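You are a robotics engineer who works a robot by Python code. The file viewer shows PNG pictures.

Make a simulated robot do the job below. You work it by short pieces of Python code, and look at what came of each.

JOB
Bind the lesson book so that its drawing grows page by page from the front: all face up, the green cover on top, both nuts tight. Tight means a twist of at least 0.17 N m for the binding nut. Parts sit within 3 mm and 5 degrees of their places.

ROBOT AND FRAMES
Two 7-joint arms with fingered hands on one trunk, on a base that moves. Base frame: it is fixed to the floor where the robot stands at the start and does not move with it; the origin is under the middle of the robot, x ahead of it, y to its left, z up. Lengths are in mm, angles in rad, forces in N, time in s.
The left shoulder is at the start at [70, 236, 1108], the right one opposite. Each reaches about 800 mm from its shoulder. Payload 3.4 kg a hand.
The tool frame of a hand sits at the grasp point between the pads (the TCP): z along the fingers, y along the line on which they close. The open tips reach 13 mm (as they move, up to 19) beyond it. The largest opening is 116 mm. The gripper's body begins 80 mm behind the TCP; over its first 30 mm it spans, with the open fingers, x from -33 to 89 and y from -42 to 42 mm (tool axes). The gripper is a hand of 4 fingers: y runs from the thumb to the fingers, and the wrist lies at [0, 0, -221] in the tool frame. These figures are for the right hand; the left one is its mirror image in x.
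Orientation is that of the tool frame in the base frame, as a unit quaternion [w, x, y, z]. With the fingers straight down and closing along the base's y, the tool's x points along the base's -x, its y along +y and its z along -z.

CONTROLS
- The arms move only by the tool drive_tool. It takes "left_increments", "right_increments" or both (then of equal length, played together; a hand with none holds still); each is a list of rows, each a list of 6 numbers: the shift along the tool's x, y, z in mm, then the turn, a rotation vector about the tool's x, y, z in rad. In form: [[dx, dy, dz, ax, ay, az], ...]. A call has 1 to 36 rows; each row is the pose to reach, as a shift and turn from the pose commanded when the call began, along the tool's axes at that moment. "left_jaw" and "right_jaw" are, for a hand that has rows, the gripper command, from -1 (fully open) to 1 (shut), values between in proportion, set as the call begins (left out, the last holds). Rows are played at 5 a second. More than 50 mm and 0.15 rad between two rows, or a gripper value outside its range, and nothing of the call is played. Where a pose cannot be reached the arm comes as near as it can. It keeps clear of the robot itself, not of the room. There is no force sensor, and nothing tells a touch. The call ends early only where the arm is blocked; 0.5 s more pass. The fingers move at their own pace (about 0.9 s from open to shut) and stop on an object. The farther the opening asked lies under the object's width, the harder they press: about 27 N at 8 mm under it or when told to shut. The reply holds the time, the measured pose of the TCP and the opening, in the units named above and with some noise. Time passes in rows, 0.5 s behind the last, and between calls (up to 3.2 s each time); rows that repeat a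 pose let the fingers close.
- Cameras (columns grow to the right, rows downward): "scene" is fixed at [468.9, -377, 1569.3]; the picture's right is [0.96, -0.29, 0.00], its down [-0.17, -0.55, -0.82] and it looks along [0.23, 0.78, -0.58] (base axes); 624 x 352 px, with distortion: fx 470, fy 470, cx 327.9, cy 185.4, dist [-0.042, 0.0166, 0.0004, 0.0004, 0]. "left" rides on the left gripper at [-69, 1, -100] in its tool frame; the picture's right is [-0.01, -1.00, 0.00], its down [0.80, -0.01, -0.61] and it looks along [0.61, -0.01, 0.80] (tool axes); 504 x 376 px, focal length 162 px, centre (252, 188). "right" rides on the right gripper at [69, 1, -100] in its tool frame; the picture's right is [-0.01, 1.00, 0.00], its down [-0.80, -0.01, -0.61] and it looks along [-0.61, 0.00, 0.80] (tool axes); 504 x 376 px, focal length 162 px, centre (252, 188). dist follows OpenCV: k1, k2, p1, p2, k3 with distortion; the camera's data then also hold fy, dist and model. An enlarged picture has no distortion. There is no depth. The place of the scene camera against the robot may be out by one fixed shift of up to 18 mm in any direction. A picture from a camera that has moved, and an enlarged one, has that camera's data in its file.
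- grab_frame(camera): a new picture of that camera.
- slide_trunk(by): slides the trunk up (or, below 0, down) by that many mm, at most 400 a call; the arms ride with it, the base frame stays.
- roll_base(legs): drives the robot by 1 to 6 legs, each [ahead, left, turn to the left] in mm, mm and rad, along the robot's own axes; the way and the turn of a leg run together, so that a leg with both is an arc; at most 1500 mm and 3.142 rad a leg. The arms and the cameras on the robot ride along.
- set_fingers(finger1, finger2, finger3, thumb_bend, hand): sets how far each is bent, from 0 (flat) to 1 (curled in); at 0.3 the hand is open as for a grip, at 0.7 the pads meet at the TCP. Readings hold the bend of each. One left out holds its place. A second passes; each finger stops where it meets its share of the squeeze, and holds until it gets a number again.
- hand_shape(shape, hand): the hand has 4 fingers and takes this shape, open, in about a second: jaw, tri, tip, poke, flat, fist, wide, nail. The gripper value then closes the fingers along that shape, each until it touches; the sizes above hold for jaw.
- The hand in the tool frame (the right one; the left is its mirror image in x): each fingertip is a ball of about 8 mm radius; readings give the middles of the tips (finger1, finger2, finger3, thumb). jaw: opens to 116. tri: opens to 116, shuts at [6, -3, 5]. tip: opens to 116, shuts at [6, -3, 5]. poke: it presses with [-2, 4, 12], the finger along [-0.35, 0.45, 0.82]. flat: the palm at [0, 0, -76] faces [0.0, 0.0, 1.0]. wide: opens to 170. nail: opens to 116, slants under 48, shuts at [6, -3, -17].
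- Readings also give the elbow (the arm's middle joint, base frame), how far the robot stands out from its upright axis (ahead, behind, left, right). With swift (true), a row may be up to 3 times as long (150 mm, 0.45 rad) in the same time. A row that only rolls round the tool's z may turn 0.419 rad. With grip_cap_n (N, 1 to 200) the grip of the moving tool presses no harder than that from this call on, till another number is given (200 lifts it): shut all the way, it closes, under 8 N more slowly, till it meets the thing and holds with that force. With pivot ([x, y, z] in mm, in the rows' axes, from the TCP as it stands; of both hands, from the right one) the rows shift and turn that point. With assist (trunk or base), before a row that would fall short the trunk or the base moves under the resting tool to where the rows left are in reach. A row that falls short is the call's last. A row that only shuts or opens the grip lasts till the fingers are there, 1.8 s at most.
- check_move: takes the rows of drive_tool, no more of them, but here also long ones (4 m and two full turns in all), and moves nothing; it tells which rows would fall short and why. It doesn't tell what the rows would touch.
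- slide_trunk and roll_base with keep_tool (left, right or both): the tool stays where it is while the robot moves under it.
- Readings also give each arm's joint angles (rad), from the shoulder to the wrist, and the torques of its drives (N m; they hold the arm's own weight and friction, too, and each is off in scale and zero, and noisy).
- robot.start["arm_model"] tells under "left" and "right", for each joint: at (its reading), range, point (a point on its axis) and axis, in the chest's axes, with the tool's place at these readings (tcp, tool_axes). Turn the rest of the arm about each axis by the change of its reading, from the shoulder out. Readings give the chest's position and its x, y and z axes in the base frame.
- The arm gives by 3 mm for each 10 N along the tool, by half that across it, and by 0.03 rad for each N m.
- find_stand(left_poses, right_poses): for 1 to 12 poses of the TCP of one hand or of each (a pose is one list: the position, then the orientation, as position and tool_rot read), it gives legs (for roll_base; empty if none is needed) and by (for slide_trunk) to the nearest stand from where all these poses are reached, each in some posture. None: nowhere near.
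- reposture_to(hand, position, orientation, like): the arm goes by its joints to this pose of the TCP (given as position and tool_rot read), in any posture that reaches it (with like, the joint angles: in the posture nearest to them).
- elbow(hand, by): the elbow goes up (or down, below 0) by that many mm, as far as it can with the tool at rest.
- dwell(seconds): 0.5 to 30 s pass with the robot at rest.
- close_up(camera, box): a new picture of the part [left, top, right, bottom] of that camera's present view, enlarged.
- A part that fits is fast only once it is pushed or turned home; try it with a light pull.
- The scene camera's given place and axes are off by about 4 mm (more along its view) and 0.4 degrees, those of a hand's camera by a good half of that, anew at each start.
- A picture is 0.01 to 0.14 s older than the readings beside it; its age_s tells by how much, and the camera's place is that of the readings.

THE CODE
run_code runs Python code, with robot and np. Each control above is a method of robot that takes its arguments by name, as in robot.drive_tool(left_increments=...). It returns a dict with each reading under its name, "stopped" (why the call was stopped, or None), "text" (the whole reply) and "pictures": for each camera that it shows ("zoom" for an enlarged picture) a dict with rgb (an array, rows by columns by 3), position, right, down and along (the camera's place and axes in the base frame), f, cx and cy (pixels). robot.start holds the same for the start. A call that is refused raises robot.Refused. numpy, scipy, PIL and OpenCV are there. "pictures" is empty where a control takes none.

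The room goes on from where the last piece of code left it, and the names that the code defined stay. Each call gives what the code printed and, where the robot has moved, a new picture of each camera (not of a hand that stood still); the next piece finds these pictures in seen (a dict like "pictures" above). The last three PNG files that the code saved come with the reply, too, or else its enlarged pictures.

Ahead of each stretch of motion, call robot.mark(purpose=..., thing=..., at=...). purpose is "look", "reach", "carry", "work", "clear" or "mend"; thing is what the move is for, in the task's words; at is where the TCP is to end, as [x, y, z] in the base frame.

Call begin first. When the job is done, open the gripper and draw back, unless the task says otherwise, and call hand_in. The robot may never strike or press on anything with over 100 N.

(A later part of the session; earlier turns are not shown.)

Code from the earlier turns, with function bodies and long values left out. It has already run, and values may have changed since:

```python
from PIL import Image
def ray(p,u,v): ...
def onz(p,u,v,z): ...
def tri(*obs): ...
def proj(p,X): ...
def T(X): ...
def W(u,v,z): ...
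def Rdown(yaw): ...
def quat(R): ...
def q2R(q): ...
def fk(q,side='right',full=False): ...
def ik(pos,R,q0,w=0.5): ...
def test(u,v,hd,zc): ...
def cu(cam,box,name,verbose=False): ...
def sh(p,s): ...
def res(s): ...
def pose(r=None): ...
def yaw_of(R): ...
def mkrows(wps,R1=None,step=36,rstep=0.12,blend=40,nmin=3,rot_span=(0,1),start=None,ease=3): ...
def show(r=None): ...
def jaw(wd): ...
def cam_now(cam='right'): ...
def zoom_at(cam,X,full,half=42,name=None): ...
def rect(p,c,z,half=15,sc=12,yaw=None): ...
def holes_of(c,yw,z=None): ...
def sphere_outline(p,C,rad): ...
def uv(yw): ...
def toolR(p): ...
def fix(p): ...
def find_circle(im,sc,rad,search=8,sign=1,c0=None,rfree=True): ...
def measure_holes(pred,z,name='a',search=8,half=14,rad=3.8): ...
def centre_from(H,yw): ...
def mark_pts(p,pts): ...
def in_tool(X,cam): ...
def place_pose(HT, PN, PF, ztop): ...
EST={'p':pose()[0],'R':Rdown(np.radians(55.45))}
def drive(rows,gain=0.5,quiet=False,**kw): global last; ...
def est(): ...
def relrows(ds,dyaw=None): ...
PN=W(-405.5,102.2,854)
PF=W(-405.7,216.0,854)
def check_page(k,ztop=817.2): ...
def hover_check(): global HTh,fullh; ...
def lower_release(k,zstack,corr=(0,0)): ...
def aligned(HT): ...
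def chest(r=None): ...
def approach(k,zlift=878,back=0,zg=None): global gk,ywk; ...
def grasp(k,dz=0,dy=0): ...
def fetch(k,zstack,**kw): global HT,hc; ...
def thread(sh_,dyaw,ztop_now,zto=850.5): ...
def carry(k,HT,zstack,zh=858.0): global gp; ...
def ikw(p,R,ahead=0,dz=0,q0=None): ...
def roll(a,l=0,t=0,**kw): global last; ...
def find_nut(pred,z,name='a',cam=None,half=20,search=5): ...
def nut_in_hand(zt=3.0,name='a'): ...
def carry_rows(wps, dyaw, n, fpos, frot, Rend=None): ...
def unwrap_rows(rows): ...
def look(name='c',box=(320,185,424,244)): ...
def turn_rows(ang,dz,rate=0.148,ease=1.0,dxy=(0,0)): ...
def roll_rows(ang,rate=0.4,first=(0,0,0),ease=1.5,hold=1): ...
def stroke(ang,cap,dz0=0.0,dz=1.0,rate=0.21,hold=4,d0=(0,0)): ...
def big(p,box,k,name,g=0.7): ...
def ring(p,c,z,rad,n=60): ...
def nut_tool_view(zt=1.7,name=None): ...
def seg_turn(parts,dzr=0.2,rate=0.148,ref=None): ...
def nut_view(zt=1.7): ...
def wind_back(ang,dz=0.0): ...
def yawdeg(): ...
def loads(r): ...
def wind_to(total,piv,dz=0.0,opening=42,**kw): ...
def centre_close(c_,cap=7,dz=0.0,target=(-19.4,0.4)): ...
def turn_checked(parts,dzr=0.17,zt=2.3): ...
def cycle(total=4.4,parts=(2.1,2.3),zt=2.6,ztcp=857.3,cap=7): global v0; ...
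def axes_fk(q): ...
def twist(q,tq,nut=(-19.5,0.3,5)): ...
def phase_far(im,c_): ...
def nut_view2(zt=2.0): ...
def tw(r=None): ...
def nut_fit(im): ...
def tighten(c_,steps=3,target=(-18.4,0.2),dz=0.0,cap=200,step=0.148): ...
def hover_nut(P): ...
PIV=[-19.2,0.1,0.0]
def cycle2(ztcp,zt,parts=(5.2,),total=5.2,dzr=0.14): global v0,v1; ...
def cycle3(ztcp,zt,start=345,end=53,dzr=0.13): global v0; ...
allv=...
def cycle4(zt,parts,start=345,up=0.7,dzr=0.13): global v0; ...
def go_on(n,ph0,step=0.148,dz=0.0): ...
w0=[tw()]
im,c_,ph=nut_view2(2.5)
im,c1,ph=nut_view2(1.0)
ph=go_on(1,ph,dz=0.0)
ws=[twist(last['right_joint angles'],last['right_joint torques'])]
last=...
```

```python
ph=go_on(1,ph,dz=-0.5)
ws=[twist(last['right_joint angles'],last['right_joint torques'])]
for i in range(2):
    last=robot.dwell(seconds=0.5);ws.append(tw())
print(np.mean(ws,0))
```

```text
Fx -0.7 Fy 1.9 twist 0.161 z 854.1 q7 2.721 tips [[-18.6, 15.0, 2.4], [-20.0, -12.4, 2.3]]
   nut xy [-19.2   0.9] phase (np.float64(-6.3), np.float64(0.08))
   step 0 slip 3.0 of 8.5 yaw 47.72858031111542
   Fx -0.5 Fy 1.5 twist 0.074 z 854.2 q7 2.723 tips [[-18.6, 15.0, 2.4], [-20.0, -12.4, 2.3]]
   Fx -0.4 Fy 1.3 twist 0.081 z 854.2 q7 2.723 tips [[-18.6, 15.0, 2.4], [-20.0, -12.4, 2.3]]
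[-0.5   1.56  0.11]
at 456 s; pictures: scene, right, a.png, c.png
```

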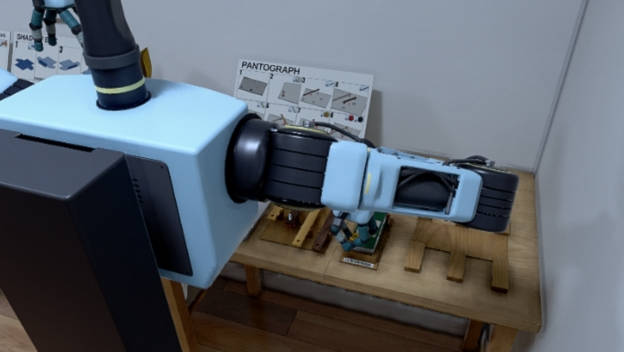

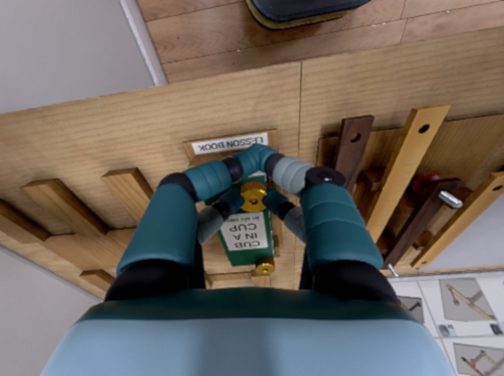

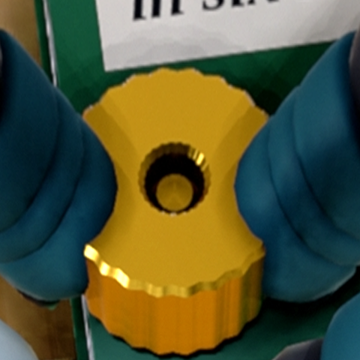

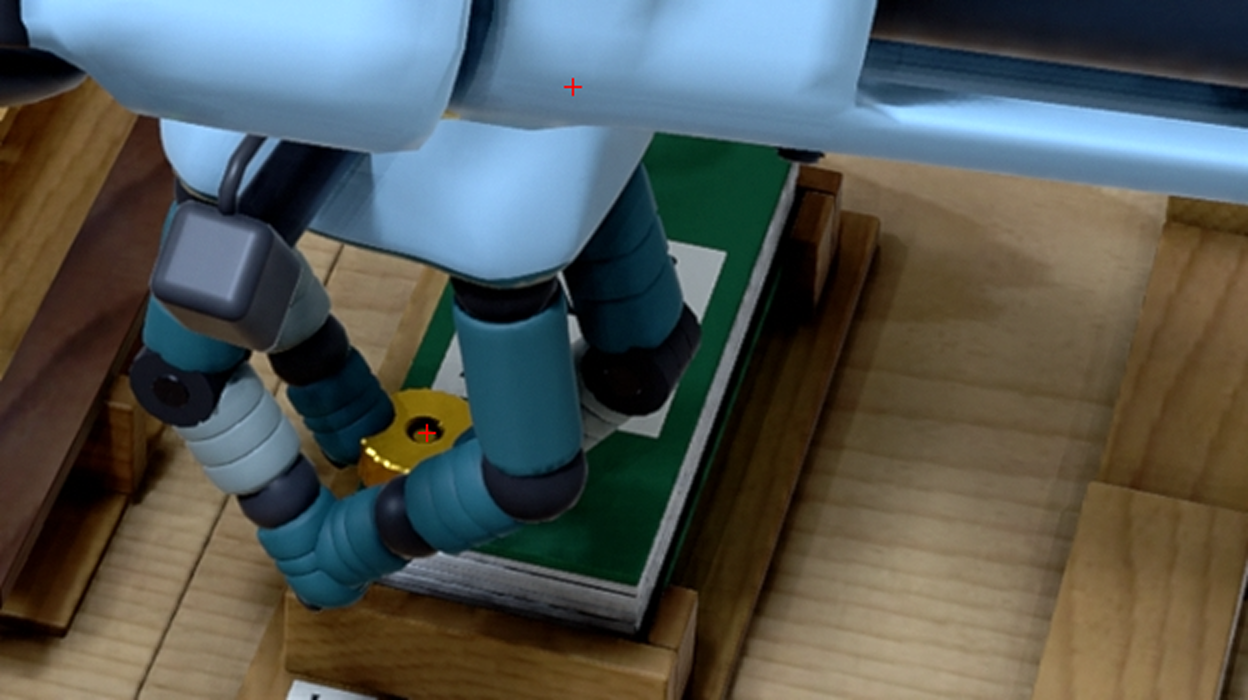

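```python
r=nut_view(0.0)
Image.fromarray(r[0]).resize((480,960)).save('a.png')
z=cu('right',(212,168,296,231),'b')
s1=cu('scene',(335,222,395,256),'c')
print({k:v for k,v in last.items() if k.startswith('right') })
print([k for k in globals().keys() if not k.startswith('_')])
```

```text
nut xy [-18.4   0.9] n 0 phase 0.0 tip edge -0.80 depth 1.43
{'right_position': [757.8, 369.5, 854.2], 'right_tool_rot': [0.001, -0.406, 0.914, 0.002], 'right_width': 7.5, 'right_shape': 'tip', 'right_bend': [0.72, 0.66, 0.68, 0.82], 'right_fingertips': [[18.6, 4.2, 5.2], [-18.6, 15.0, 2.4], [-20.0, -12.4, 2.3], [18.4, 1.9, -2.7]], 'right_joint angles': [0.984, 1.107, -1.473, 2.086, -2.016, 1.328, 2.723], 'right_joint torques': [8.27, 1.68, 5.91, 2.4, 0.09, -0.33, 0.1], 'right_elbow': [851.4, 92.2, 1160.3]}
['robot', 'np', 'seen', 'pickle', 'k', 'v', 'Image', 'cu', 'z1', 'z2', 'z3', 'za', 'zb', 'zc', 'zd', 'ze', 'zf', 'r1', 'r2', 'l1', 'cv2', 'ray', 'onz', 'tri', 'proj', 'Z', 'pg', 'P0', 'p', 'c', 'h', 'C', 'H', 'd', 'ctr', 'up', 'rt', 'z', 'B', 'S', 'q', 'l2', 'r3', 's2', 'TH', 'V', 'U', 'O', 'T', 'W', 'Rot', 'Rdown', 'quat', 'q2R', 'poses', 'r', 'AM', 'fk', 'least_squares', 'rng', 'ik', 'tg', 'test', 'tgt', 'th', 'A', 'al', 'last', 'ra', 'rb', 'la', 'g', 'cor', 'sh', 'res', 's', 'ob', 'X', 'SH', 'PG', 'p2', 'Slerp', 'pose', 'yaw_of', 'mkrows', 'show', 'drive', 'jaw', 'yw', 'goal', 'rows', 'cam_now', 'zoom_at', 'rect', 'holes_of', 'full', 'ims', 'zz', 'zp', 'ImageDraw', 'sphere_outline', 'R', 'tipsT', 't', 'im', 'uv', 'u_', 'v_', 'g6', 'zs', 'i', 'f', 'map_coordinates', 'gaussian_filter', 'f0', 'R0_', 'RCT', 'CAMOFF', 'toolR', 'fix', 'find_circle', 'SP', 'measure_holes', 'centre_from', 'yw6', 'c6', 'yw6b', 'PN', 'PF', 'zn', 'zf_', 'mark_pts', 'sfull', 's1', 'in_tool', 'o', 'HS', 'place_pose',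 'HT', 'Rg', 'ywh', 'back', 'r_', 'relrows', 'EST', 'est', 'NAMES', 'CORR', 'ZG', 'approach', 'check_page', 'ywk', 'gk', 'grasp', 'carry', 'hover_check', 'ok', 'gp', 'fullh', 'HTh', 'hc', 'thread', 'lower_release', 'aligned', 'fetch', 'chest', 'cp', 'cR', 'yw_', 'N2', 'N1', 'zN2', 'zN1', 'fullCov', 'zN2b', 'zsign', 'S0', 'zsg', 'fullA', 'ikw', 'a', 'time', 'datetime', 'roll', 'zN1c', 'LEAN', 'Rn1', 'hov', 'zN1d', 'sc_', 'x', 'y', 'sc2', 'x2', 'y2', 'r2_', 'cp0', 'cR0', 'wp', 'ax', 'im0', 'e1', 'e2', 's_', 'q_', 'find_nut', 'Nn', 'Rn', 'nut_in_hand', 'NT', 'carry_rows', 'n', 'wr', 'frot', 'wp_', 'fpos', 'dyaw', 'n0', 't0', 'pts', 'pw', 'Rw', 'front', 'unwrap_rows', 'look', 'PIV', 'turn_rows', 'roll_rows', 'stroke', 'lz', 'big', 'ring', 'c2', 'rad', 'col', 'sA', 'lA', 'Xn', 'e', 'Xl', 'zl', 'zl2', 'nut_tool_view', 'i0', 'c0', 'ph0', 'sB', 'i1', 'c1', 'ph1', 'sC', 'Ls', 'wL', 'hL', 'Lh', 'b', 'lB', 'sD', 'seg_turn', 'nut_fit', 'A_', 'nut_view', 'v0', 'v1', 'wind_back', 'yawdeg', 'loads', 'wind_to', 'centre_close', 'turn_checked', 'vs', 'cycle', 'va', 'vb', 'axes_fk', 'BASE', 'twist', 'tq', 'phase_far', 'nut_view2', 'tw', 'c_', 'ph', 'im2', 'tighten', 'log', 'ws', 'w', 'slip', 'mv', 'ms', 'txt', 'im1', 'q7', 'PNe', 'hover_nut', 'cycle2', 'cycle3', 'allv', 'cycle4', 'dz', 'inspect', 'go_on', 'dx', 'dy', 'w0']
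at 460 s; pictures: a.png, b.png, c.png
```

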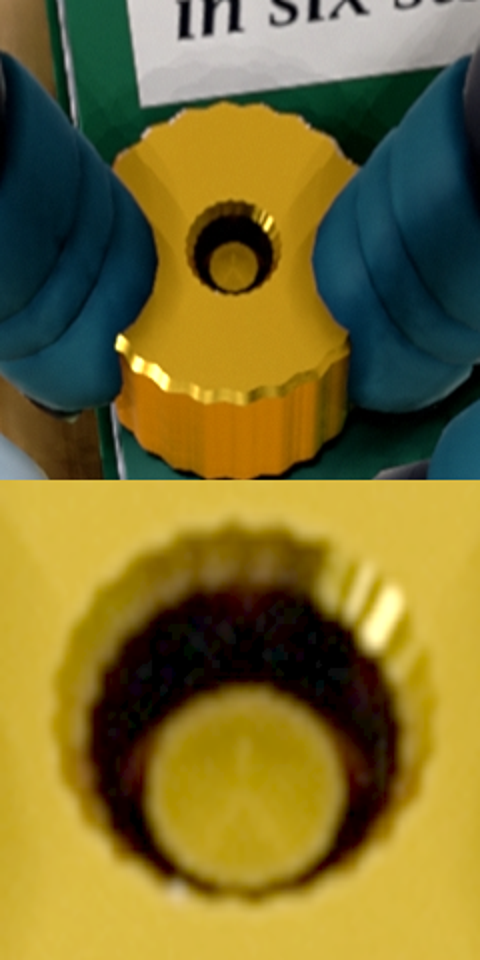

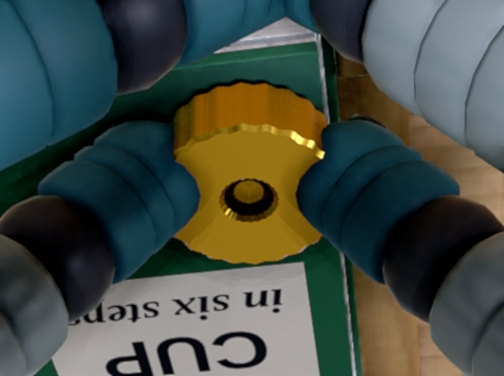

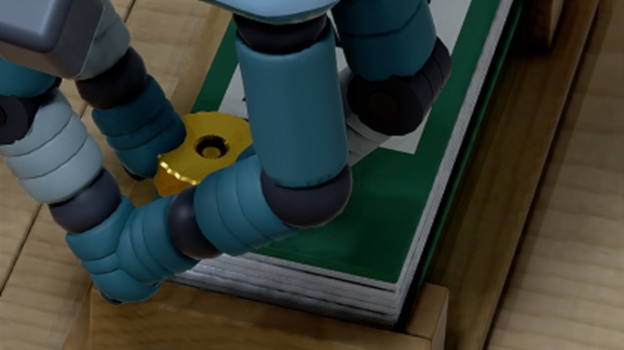

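```python
zc_=est()[0][2] if isinstance(est(),tuple) else EST['p'][2]
print('cmd z',zc_)
wind_to(np.radians(86-yawdeg()),PIV,dz=-(857.8-zc_),opening=38,quiet=True)
print(last['stopped'],last['right_position'],yawdeg(),EST['p']);tw()
im,c_,ph=nut_view2(3.5);Image.fromarray(im).save('a.png');s1=cu('scene',(335,222,395,256),'c')
```

```text
cmd z 854.6785031988948
None [768.5, 364.5, 856.7] 85.97987602594614 [768.6  364.62 857.46]
   Fx 0.3 Fy -0.7 twist 0.002 z 856.7 q7 2.028 tips [[-19.3, 27.9, 5.4], [-19.0, -28.0, 4.5]]
   nut xy [-19.    0.6] phase (np.float64(3.4), np.float64(0.072))
at 464 s; pictures: scene, right, a.png, c.png
```

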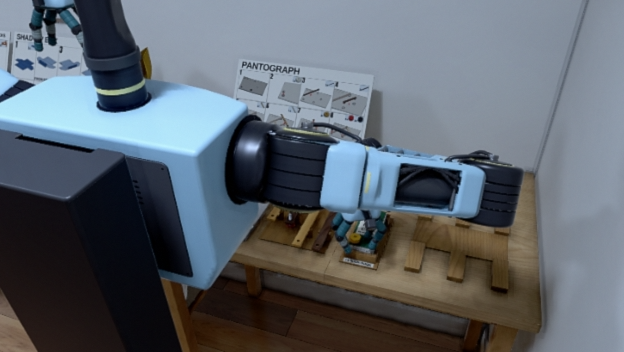

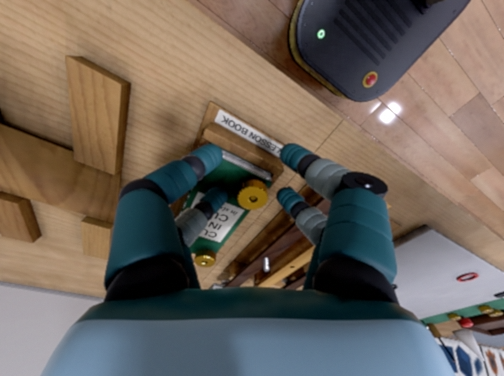

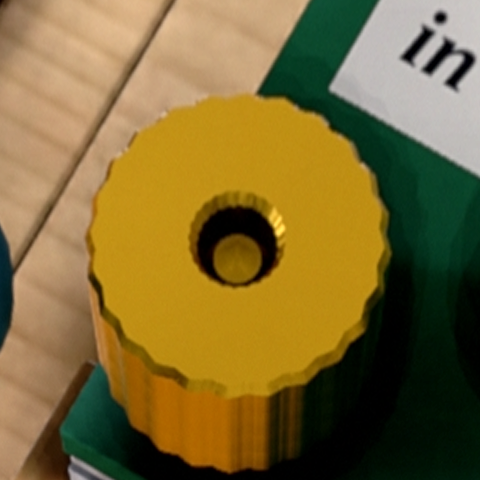

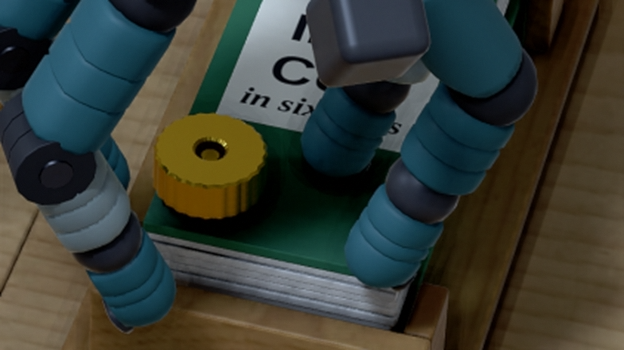

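```python
vv=[nut_view(3.0) for i in range(3)]
print(len(allv),[ (np.round(v[3],2)) for v in allv if len(v)>3])
print(PN,PF,T(PN),T(PF))
```

```text
nut xy [-18.6   0.6] n 0 phase 0.0 tip edge -0.76 depth 1.48
   nut xy [-18.6   0.6] n 0 phase 0.0 tip edge -0.76 depth 1.48
   nut xy [-18.6   0.6] n 0 phase 0.0 tip edge -0.76 depth 1.48
6 [np.float64(1.66), np.float64(0.95), np.float64(0.87), np.float64(0.07), np.float64(0.2), np.float64(0.16)]
[768.9  383.32 854.  ] [833.85 476.77 854.  ] [-405.5  102.2  854. ] [-405.7  216.   854. ]
at 464 s; pictures: 707_zoom.png, 709_zoom.png, 711_zoom.png
```

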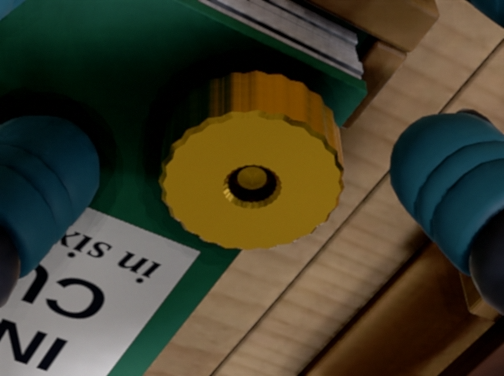

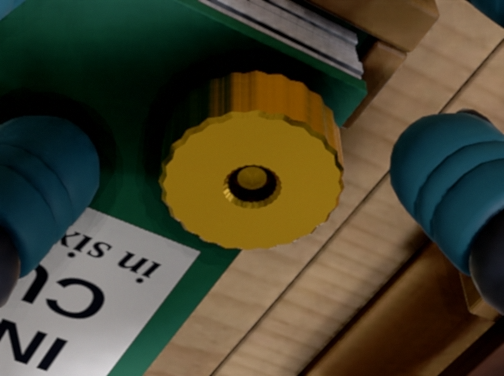

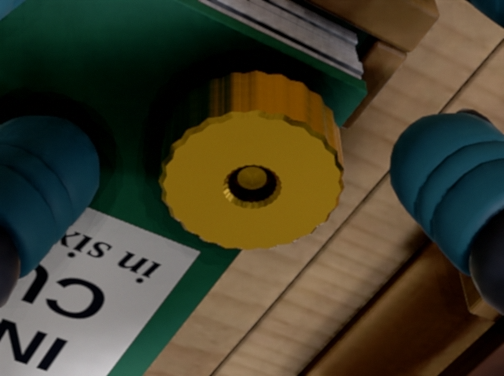

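```python
def avg_tw(n=2):
    global last
    ws=[twist(last['right_joint angles'],last['right_joint torques'])]
    for i in range(n):
        last=robot.dwell(seconds=0.5);ws.append(twist(last['right_joint angles'],last['right_joint torques']))
    ws=np.array(ws);print('   twists',ws[:,2].round(2),'mean',ws.mean(0).round(3),'tips',last['right_fingertips'][1:3],'z',last['right_position'][2]);return ws.mean(0)
drive([[0,0.3,-0.5,0,0,0]]*9,right_jaw=1,grip_cap_n=200,gain=0.0,quiet=True);tw()
im,c1,ph=nut_view2(3.0);ims=[im]
for i in range(2):
    drive([[0,0,0,0,0,0.148]],pivot=[-19.0,0.3,0],gain=0.0,quiet=True);w=avg_tw(1)
    im,c1,p1=nut_view2(3.0);ims.append(im);print('   slip %.1f'%((ph-p1+3.5)%15-3.5),'yaw',yawdeg());ph=p1
    if abs(w[0])>8 or c1[0]<-23: break
Image.fromarray(np.hstack(ims)).resize((360*len(ims),360)).save('a.png');s1=cu('scene',(335,222,395,256),'c')
```

```text
Fx -0.3 Fy -0.1 twist 0.003 z 857.2 q7 2.026 tips [[-18.7, 17.2, 4.2], [-18.7, -16.8, 4.4]]
   nut xy [-17.9  -0.7] phase (np.float64(3.3), np.float64(0.082))
   twists [0.15 0.12] mean [1.83 1.15 0.14] tips [[-19.2, 16.0, 3.5], [-18.7, -16.8, 4.4]] z 857.5
   nut xy [-18.1  -0.7] phase (np.float64(-1.7), np.float64(0.076))
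   slip 5.0 yaw 77.50011255614908
   twists [0.21 0.14] mean [ 0.32 -1.1   0.18] tips [[-19.0, 16.6, 4.0], [-18.7, -16.8, 4.4]] z 857.5
   nut xy [-18.1  -0.6] phase (np.float64(-3.0), np.float64(0.072))
   slip 1.3 yaw 69.02034778753503
at 473 s; pictures: scene, right, a.png, c.png
```

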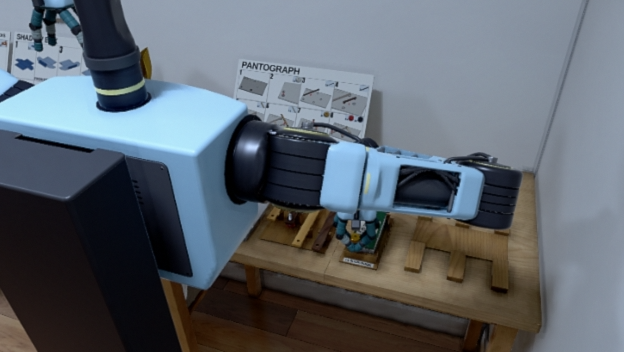

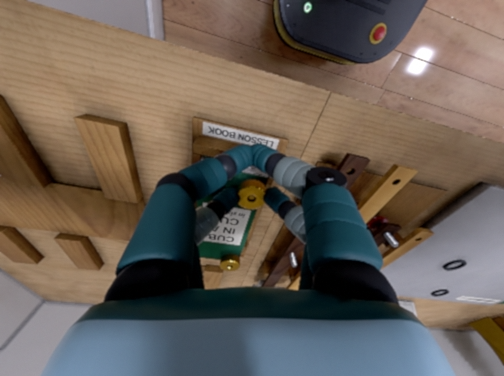

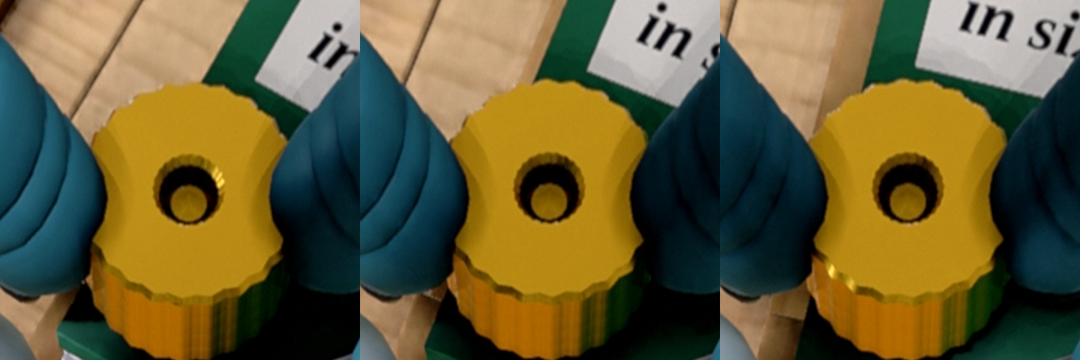

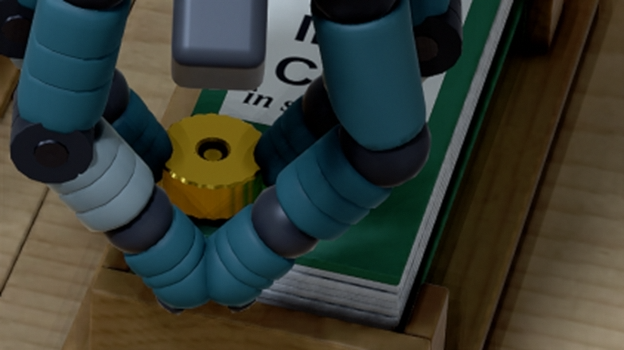

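```python
def steps(n,ph,zt=3.0,navg=1,step=0.148):
    ims=[];w=twist(last['right_joint angles'],last['right_joint torques'])
    for i in range(n):
        sx=float(np.clip(0.3*w[0],-1.2,1.2)) if abs(w[0])>2 else 0.0
        drive([[sx,0,0,0,0,step]],pivot=[-19.0,0.3,0],gain=0.0,quiet=True);w=avg_tw(navg)
        im,c1,p1=nut_view2(zt);ims.append(im);print('   slip %.1f'%((ph-p1+3.5)%15-3.5),'yaw %.1f'%yawdeg(),'q7',last['right_joint angles'][6]);ph=p1
        if abs(w[0])>8 or c1[0]<-22.5 or last['right_joint angles'][6]>2.84: break
    Image.fromarray(np.hstack(ims[-4:])).resize((360*len(ims[-4:]),360)).save('a.png');cu('scene',(335,222,395,256),'c');return ph
ph=steps(3,ph)
```

```text
twists [0.18 0.13] mean [1.73 0.07 0.16] tips [[-18.7, 15.9, 3.8], [-18.7, -16.8, 4.4]] z 858.1
   nut xy [-18.1  -0.7] phase (np.float64(-2.9), np.float64(0.073))
   slip -0.1 yaw 60.5 q7 2.491
   twists [0.2  0.14] mean [ 1.83 -0.29  0.17] tips [[-18.6, 16.7, 3.4], [-18.7, -16.8, 4.4]] z 857.2
   nut xy [-18.2  -0.6] phase (np.float64(-2.7), np.float64(0.073))
   slip -0.2 yaw 52.1 q7 2.646
   twists [0.17 0.22] mean [ 1.18 -0.89  0.19] tips [[-18.6, 16.7, 3.4], [-18.7, -16.8, 4.4]] z 857.5
   nut xy [-18.   -0.6] phase (np.float64(-3.5), np.float64(0.076))
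   slip 0.8 yaw 43.6 q7 2.791
at 476 s; pictures: scene, right, a.png, c.png
```

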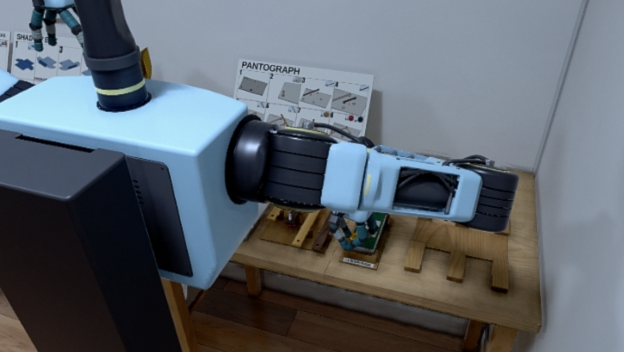

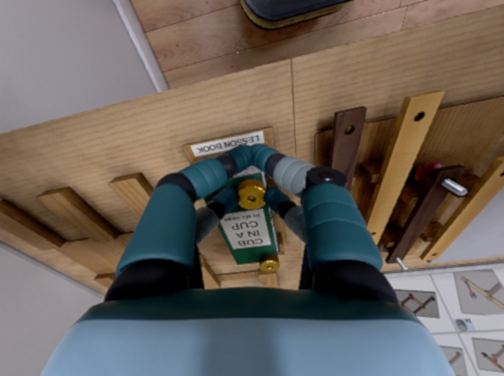

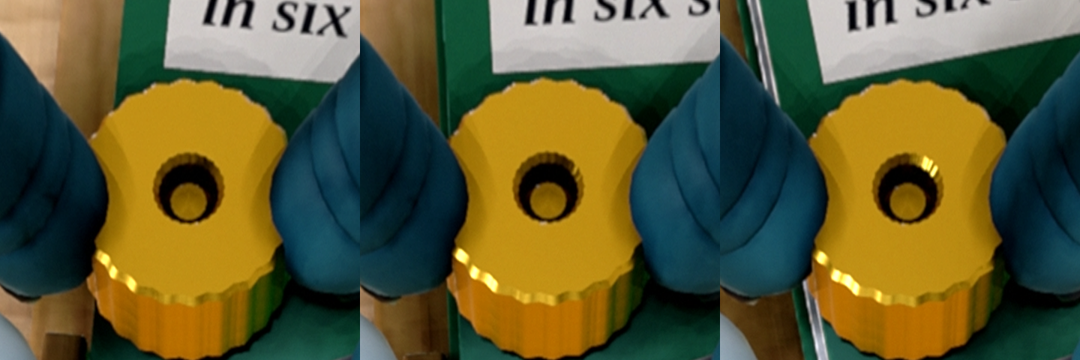

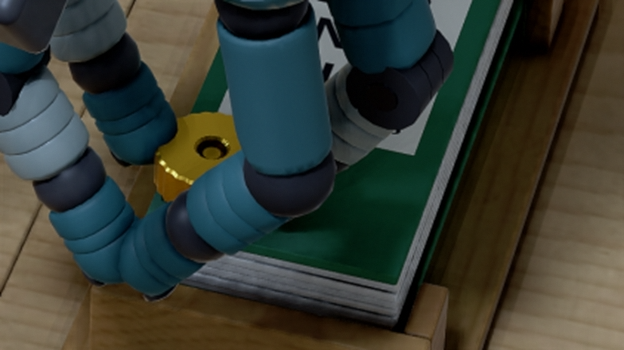

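```python
wind_to(np.radians(100),PIV,dz=-0.3,opening=38,quiet=True)
print(last['stopped'],last['right_position'],yawdeg(),EST['p']);tw()
im,c_,ph=nut_view2(3.0);v=nut_view(3.0);Image.fromarray(im).save('a.png');s1=cu('scene',(335,222,395,256),'c')
```

```text
None [785.5, 371.4, 857.4] 143.58941611458295 [785.24 372.02 857.98]
   Fx 0.4 Fy 0.0 twist -0.024 z 857.4 q7 0.977 tips [[-19.2, 28.1, 4.7], [-19.5, -27.4, 3.7]]
   nut xy [-18.6  -1.7] phase (np.float64(5.4), np.float64(0.065))
   nut xy [-18.6  -1.7] n 0 phase 0.0 tip edge -0.72 depth 1.53
at 479 s; pictures: scene, right, a.png, c.png
```

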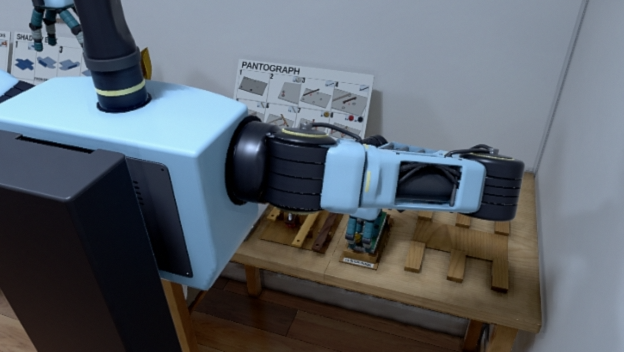

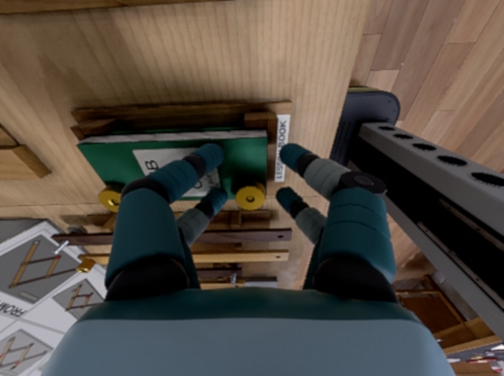

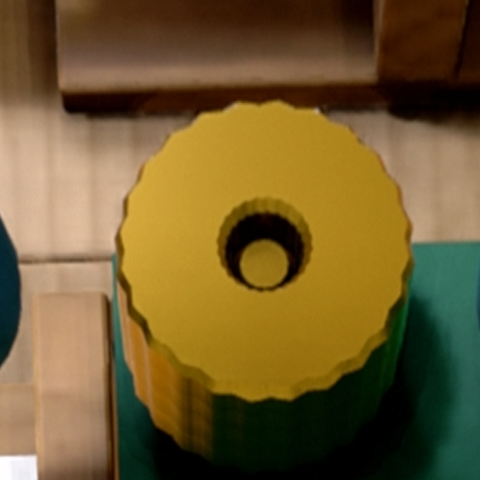

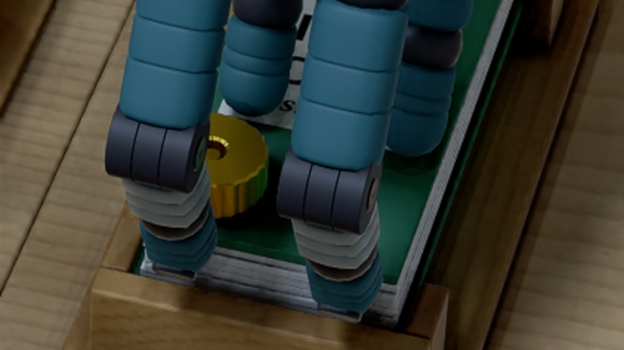

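```python
def chunks(angs,ph,zt=3.0,navg=1):
    ims=[];w=twist(last['right_joint angles'],last['right_joint torques'])
    for a in angs:
        sx=float(np.clip(0.3*w[0],-1.2,1.2)) if abs(w[0])>2 else 0.0
        sy=float(np.clip(-0.2*w[1],-0.8,0.8)) if abs(w[1])>3 else 0.0
        a=np.radians(a);n=int(np.ceil(a/0.149))
        drive([[sx*(i+1)/n,sy*(i+1)/n,0,0,0,a*(i+1)/n] for i in range(n)],pivot=[-19.0,0.3,0],gain=0.0,quiet=True);w=avg_tw(navg)
        im,c1,p1=nut_view2(zt);ims.append(im);print('   slip %.1f (mod 15)'%((ph-p1+3.5)%15-3.5),'yaw %.1f'%yawdeg(),'q7',last['right_joint angles'][6]);ph=p1
        if np.hypot(w[0],w[1])>8 or c1[0]<-22 or last['right_joint angles'][6]>2.84 or w[2]>0.3: break
    Image.fromarray(np.hstack(ims[-4:])).resize((360*len(ims[-4:]),360)).save('a.png');cu('scene',(335,200,415,256),'c');return ph
drive([[0.0,-1.9,0,0,0,0]]*9,right_jaw=1,grip_cap_n=200,gain=0.0,quiet=True);tw()
im,c1,ph=nut_view2(3.0)
ph=chunks([25,25],ph)
```

```text
Fx -0.2 Fy -0.2 twist 0.000 z 857.6 q7 0.976 tips [[-19.2, 17.7, 4.5], [-18.9, -16.8, 4.5]]
   nut xy [-17.8   0.2] phase (np.float64(5.2), np.float64(0.072))
   twists [0.26 0.15] mean [0.15 0.2  0.2 ] tips [[-18.7, 17.3, 4.7], [-18.9, -16.8, 4.5]] z 858.2
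   nut xy [-17.5   0.3] phase (np.float64(-3.9), np.float64(0.077))
   slip 9.1 (mod 15) yaw 118.6 q7 1.421
   twists [0.06 0.02] mean [-3.73 -0.82  0.04] tips [[-18.7, 17.3, 4.7], [-18.6, -14.8, 3.9]] z 857.8
   nut xy [-20.2   0.7] phase (np.float64(2.9), np.float64(0.078))
   slip 8.2 (mod 15) yaw 93.6 q7 1.888
at 485 s; pictures: scene, right, a.png, c.png
```

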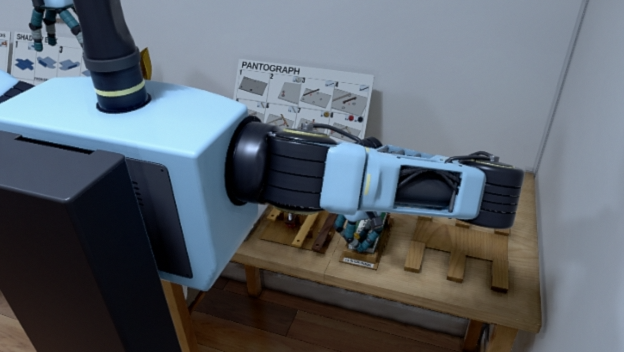

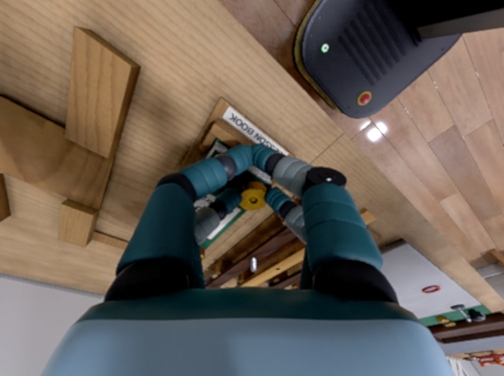

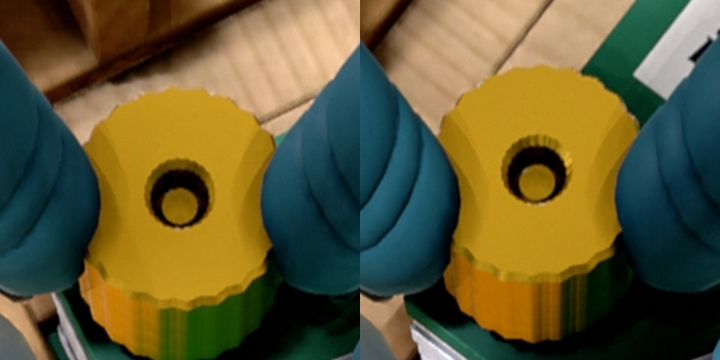

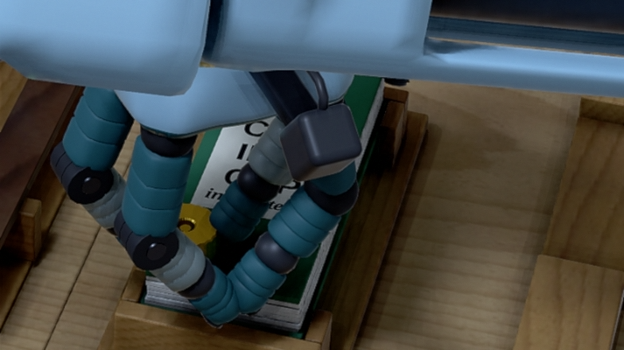

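```python
drive([[0,0,0,0,0,0]],right_jaw=jaw(34),gain=0.0,quiet=True);tw()
im,c_,ph=nut_view2(3.0);print(EST['p'],last['right_position'])
dz=EST['p'][2]-855.3
drive([[float(c_[0]+18.6),float(c_[1]-0.3),float(dz),0,0,0]]*9,right_jaw=1,grip_cap_n=200,gain=0.0,quiet=True);tw()
print(last['right_fingertips'],last['right_bend'],last['right_width'])
im1,c1,ph=nut_view2(1.2)
Image.fromarray(np.hstack([im,im1])).save('a.png');s1=cu('scene',(335,200,415,256),'c')
```

```text
Fx -0.3 Fy -0.3 twist -0.002 z 858.6 q7 1.887 tips [[-18.4, 26.0, 5.0], [-19.1, -26.0, 5.4]]
   nut xy [-16.6   0.4] phase (np.float64(3.7), np.float64(0.073))
[772.39 365.64 858.01] [773.0, 366.7, 858.6]
   Fx -2.3 Fy -0.8 twist -0.062 z 855.0 q7 1.885 tips [[-19.3, 17.4, 4.8], [-19.7, -14.9, 4.1]]
[[18.3, 7.2, 4.3], [-19.3, 17.4, 4.8], [-19.7, -14.9, 4.1], [17.8, -1.6, 3.4]] [0.71, 0.64, 0.65, 0.72] 4.8
   nut xy [-21.4   0.7] phase (np.float64(3.5), np.float64(0.075))
at 488 s; pictures: scene, a.png, c.png
```

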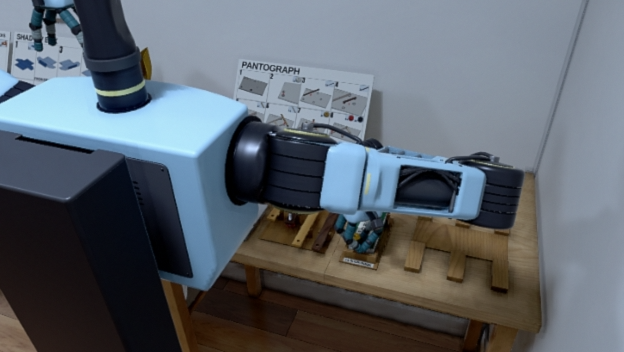

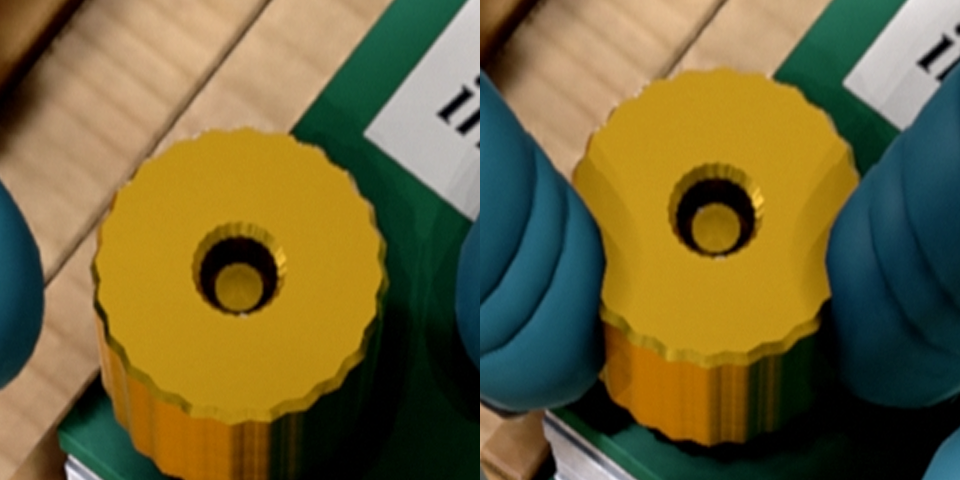

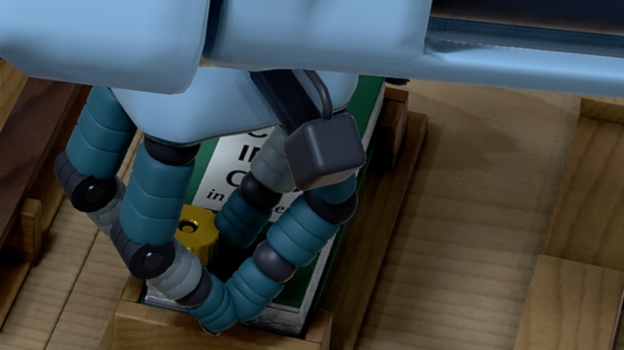

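```python
drive([[0,0,0,0,0,0],[-1.9,0.3,0,0,0,0]],right_jaw=jaw(31),gain=0.0,quiet=True);tw()
im,c_,ph=nut_view2(1.2)
dx=float(c_[0]+18.0)
print('dx',dx)
if abs(dx)<0.7: dx=0.0
drive([[dx,0,0,0,0,0]]*9,right_jaw=1,grip_cap_n=200,gain=0.0,quiet=True);tw()
print(last['right_fingertips'],last['right_bend'],last['right_width'])
im1,c1,ph=nut_view2(1.2)
Image.fromarray(np.hstack([im,im1])).save('a.png');s1=cu('scene',(335,200,415,256),'c')
```

```text
Fx 0.4 Fy -0.0 twist 0.025 z 855.6 q7 1.885 tips [[-18.8, 24.2, 4.8], [-18.8, -23.4, 4.1]]
   nut xy [-18.3   0.4] phase (np.float64(3.2), np.float64(0.068))
dx -0.2749999999999986
   Fx -3.0 Fy -0.1 twist -0.039 z 855.4 q7 1.887 tips [[-18.7, 17.7, 4.5], [-18.9, -16.2, 4.4]]
[[18.9, 6.8, 3.6], [-18.7, 17.7, 4.5], [-18.9, -16.2, 4.4], [18.0, -3.5, 3.1]] [0.71, 0.63, 0.65, 0.7] 3.9
   nut xy [-19.2   0.8] phase (np.float64(3.2), np.float64(0.078))
at 493 s; pictures: scene, a.png, c.png
```

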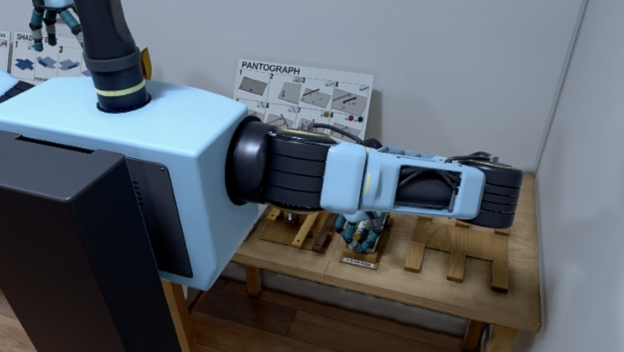

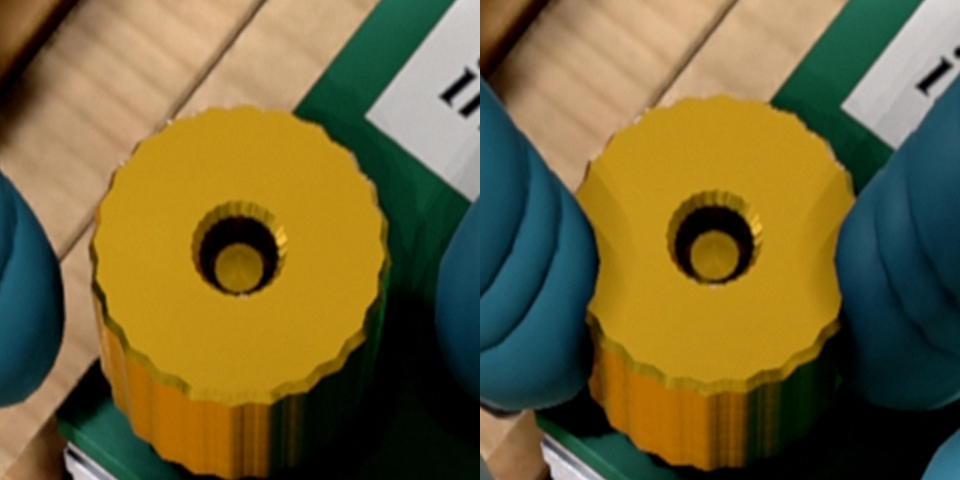

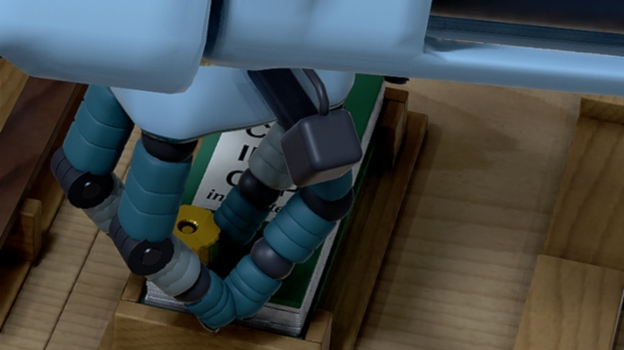

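```python
ph=steps(3,ph,zt=1.2)
print(last['right_fingertips'])
```

```text
twists [0.19 0.15] mean [-5.21  0.08  0.17] tips [[-18.7, 17.7, 4.5], [-19.3, -15.2, 4.2]] z 855.4
   nut xy [-20.2   0.6] phase (np.float64(-5.2), np.float64(0.074))
   slip 8.4 yaw 85.1 q7 2.04
   twists [0.11 0.11] mean [-4.32  0.29  0.11] tips [[-18.7, 17.7, 4.5], [-18.5, -15.9, 4.3]] z 855.6
   nut xy [-17.7   0.7] phase (np.float64(1.3), np.float64(0.077))
   slip 8.5 yaw 76.6 q7 2.19
   twists [0.28 0.25] mean [-3.01  2.19  0.26] tips [[-18.7, 17.7, 4.5], [-18.5, -15.9, 4.3]] z 855.4
   nut xy [-16.3   0.5] phase (np.float64(-6.2), np.float64(0.08))
   slip 7.5 yaw 68.2 q7 2.342
[[18.9, 6.8, 3.6], [-18.7, 17.7, 4.5], [-18.5, -15.9, 4.3], [18.0, -3.5, 3.1]]
at 497 s; pictures: scene, right, a.png, c.png
```

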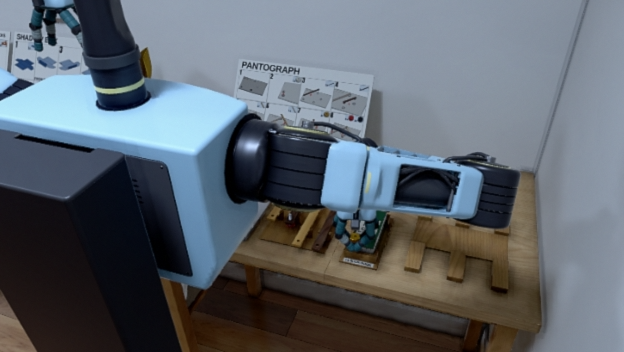

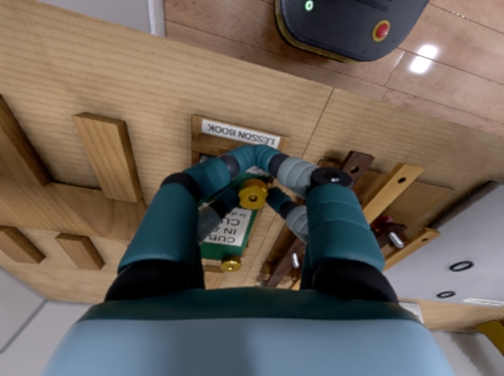

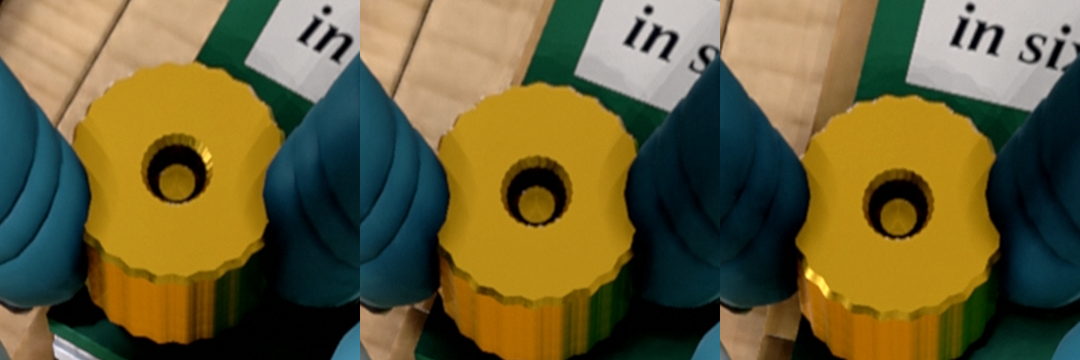

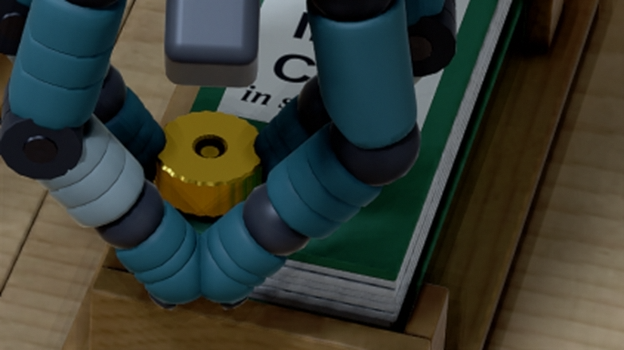

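```python
drive([[0,0,0,0,0,0.148]],pivot=[-18.0,0.3,0],gain=0.0,quiet=True);w=avg_tw(2)
im,c1,p1=nut_view2(1.2);print('   slip %.1f'%((ph-p1+3.5)%15-3.5),'yaw %.1f'%yawdeg());ph=p1
Image.fromarray(im).save('a.png');s1=cu('scene',(335,200,415,256),'c')
```

```text
twists [0.03 0.05 0.04] mean [4.59 1.12 0.04] tips [[-18.1, 15.1, 3.0], [-18.2, -12.9, 4.4]] z 855.3
   nut xy [-12.9   0.2] phase (np.float64(-1.5), np.float64(0.055))
   slip 10.3 yaw 59.7
at 499 s; pictures: scene, right, a.png, c.png
```

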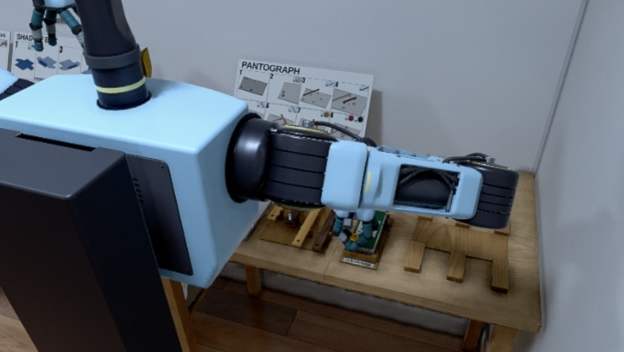

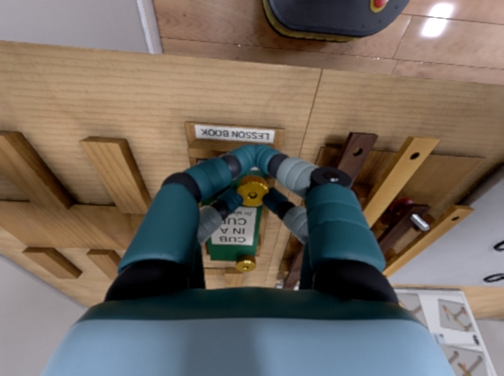

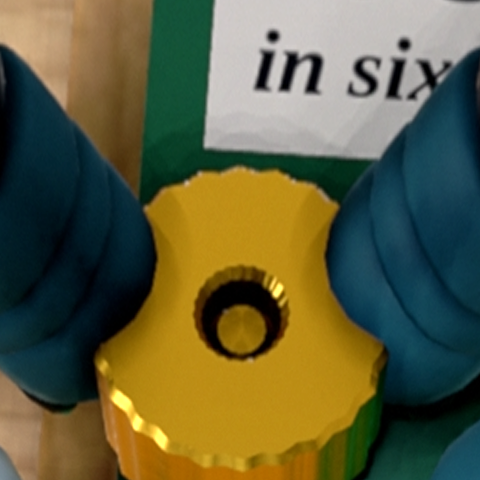

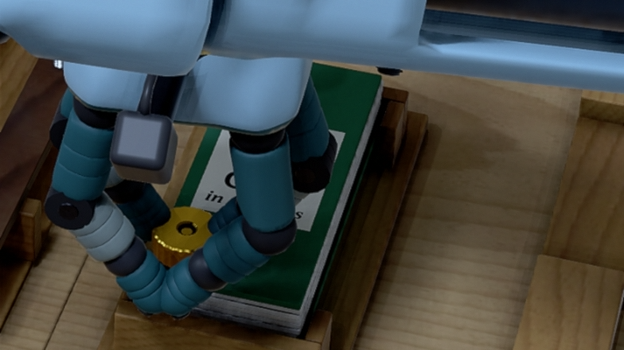

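```python
ims=[]
for i in range(2):
    drive([[0.6,0,0,0,0,0.11]],pivot=[-14.0,0.5,0],gain=0.0,quiet=True);w=avg_tw(1)
    im,c1,p1=nut_view2(1.2);ims.append(im);print('   slip %.1f of 6.3'%((ph-p1+3.5)%15-3.5),'yaw %.1f'%yawdeg());ph=p1
    if np.hypot(w[0],w[1])>8 or c1[0]>-11.5: print('stop');break
Image.fromarray(np.hstack(ims)).save('a.png');s1=cu('scene',(335,200,415,256),'c')
```

```text
twists [0.16 0.18] mean [ 5.   -0.26  0.17] tips [[-18.1, 15.1, 3.0], [-18.2, -12.9, 4.4]] z 856.2
   nut xy [-12.    0.1] phase (np.float64(-7.2), np.float64(0.091))
   slip 5.7 of 6.3 yaw 53.4
   twists [0.13 0.12] mean [11.88 -1.11  0.13] tips [[-19.7, 3.9, -1.4], [-18.7, -2.5, -1.6]] z 858.4
   nut xy [-12.    8.6] phase (np.float64(6.0), np.float64(0.023))
   slip 1.8 of 6.3 yaw 47.1
stop
at 501 s; pictures: scene, right, a.png, c.png
```

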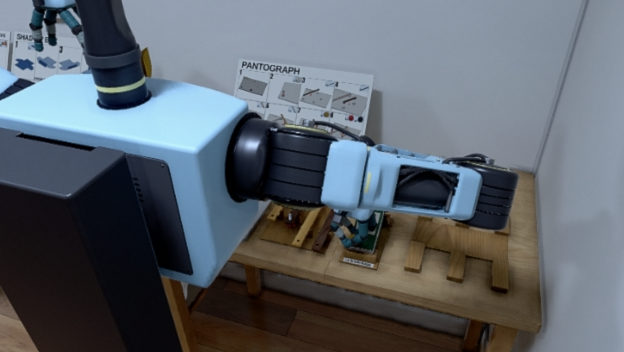

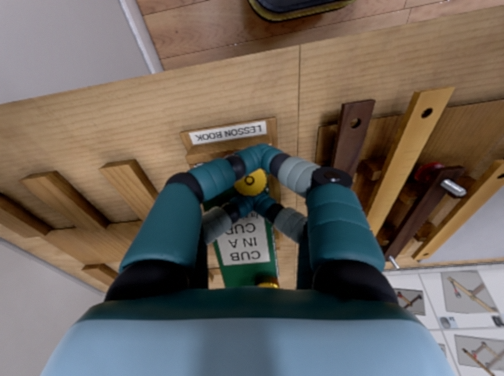

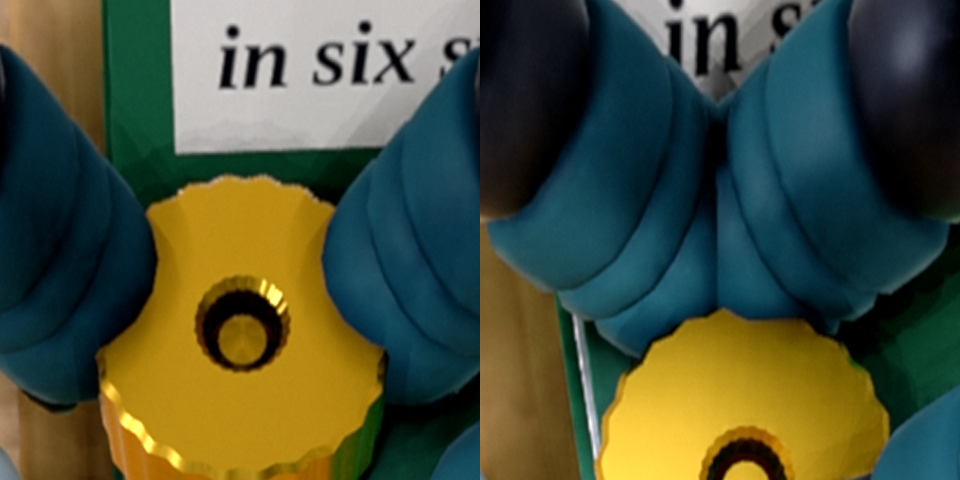

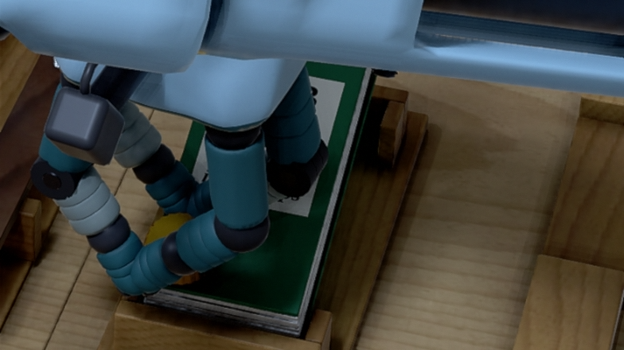

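```python
robot.mark(purpose='mend',thing='lesson book tipped in its cradle',at=[float(x) for x in last['right_position']])
drive([[0,0,0,0,0,0],[0,0,-1.5,0,0,0],[0,0,-2.5,0,0,0]],right_jaw=jaw(38),gain=0.0,quiet=True);tw()
im,c_,ph=nut_view2(3.5);Image.fromarray(im).save('a.png');s1=look(box=(320,200,424,259))
print(EST['p'],last['right_position'],yawdeg())
```

```text
Fx -0.1 Fy 0.0 twist -0.005 z 858.0 q7 2.735 tips [[-18.5, 27.5, 5.2], [-19.9, -25.9, 5.7]]
   nut xy [-15.5  -0.6] phase (np.float64(6.4), np.float64(0.063))
[758.41 371.85 857.83] [757.6, 370.9, 858.0] 47.065354300390176
at 503 s; pictures: scene, right, a.png, c.png
```

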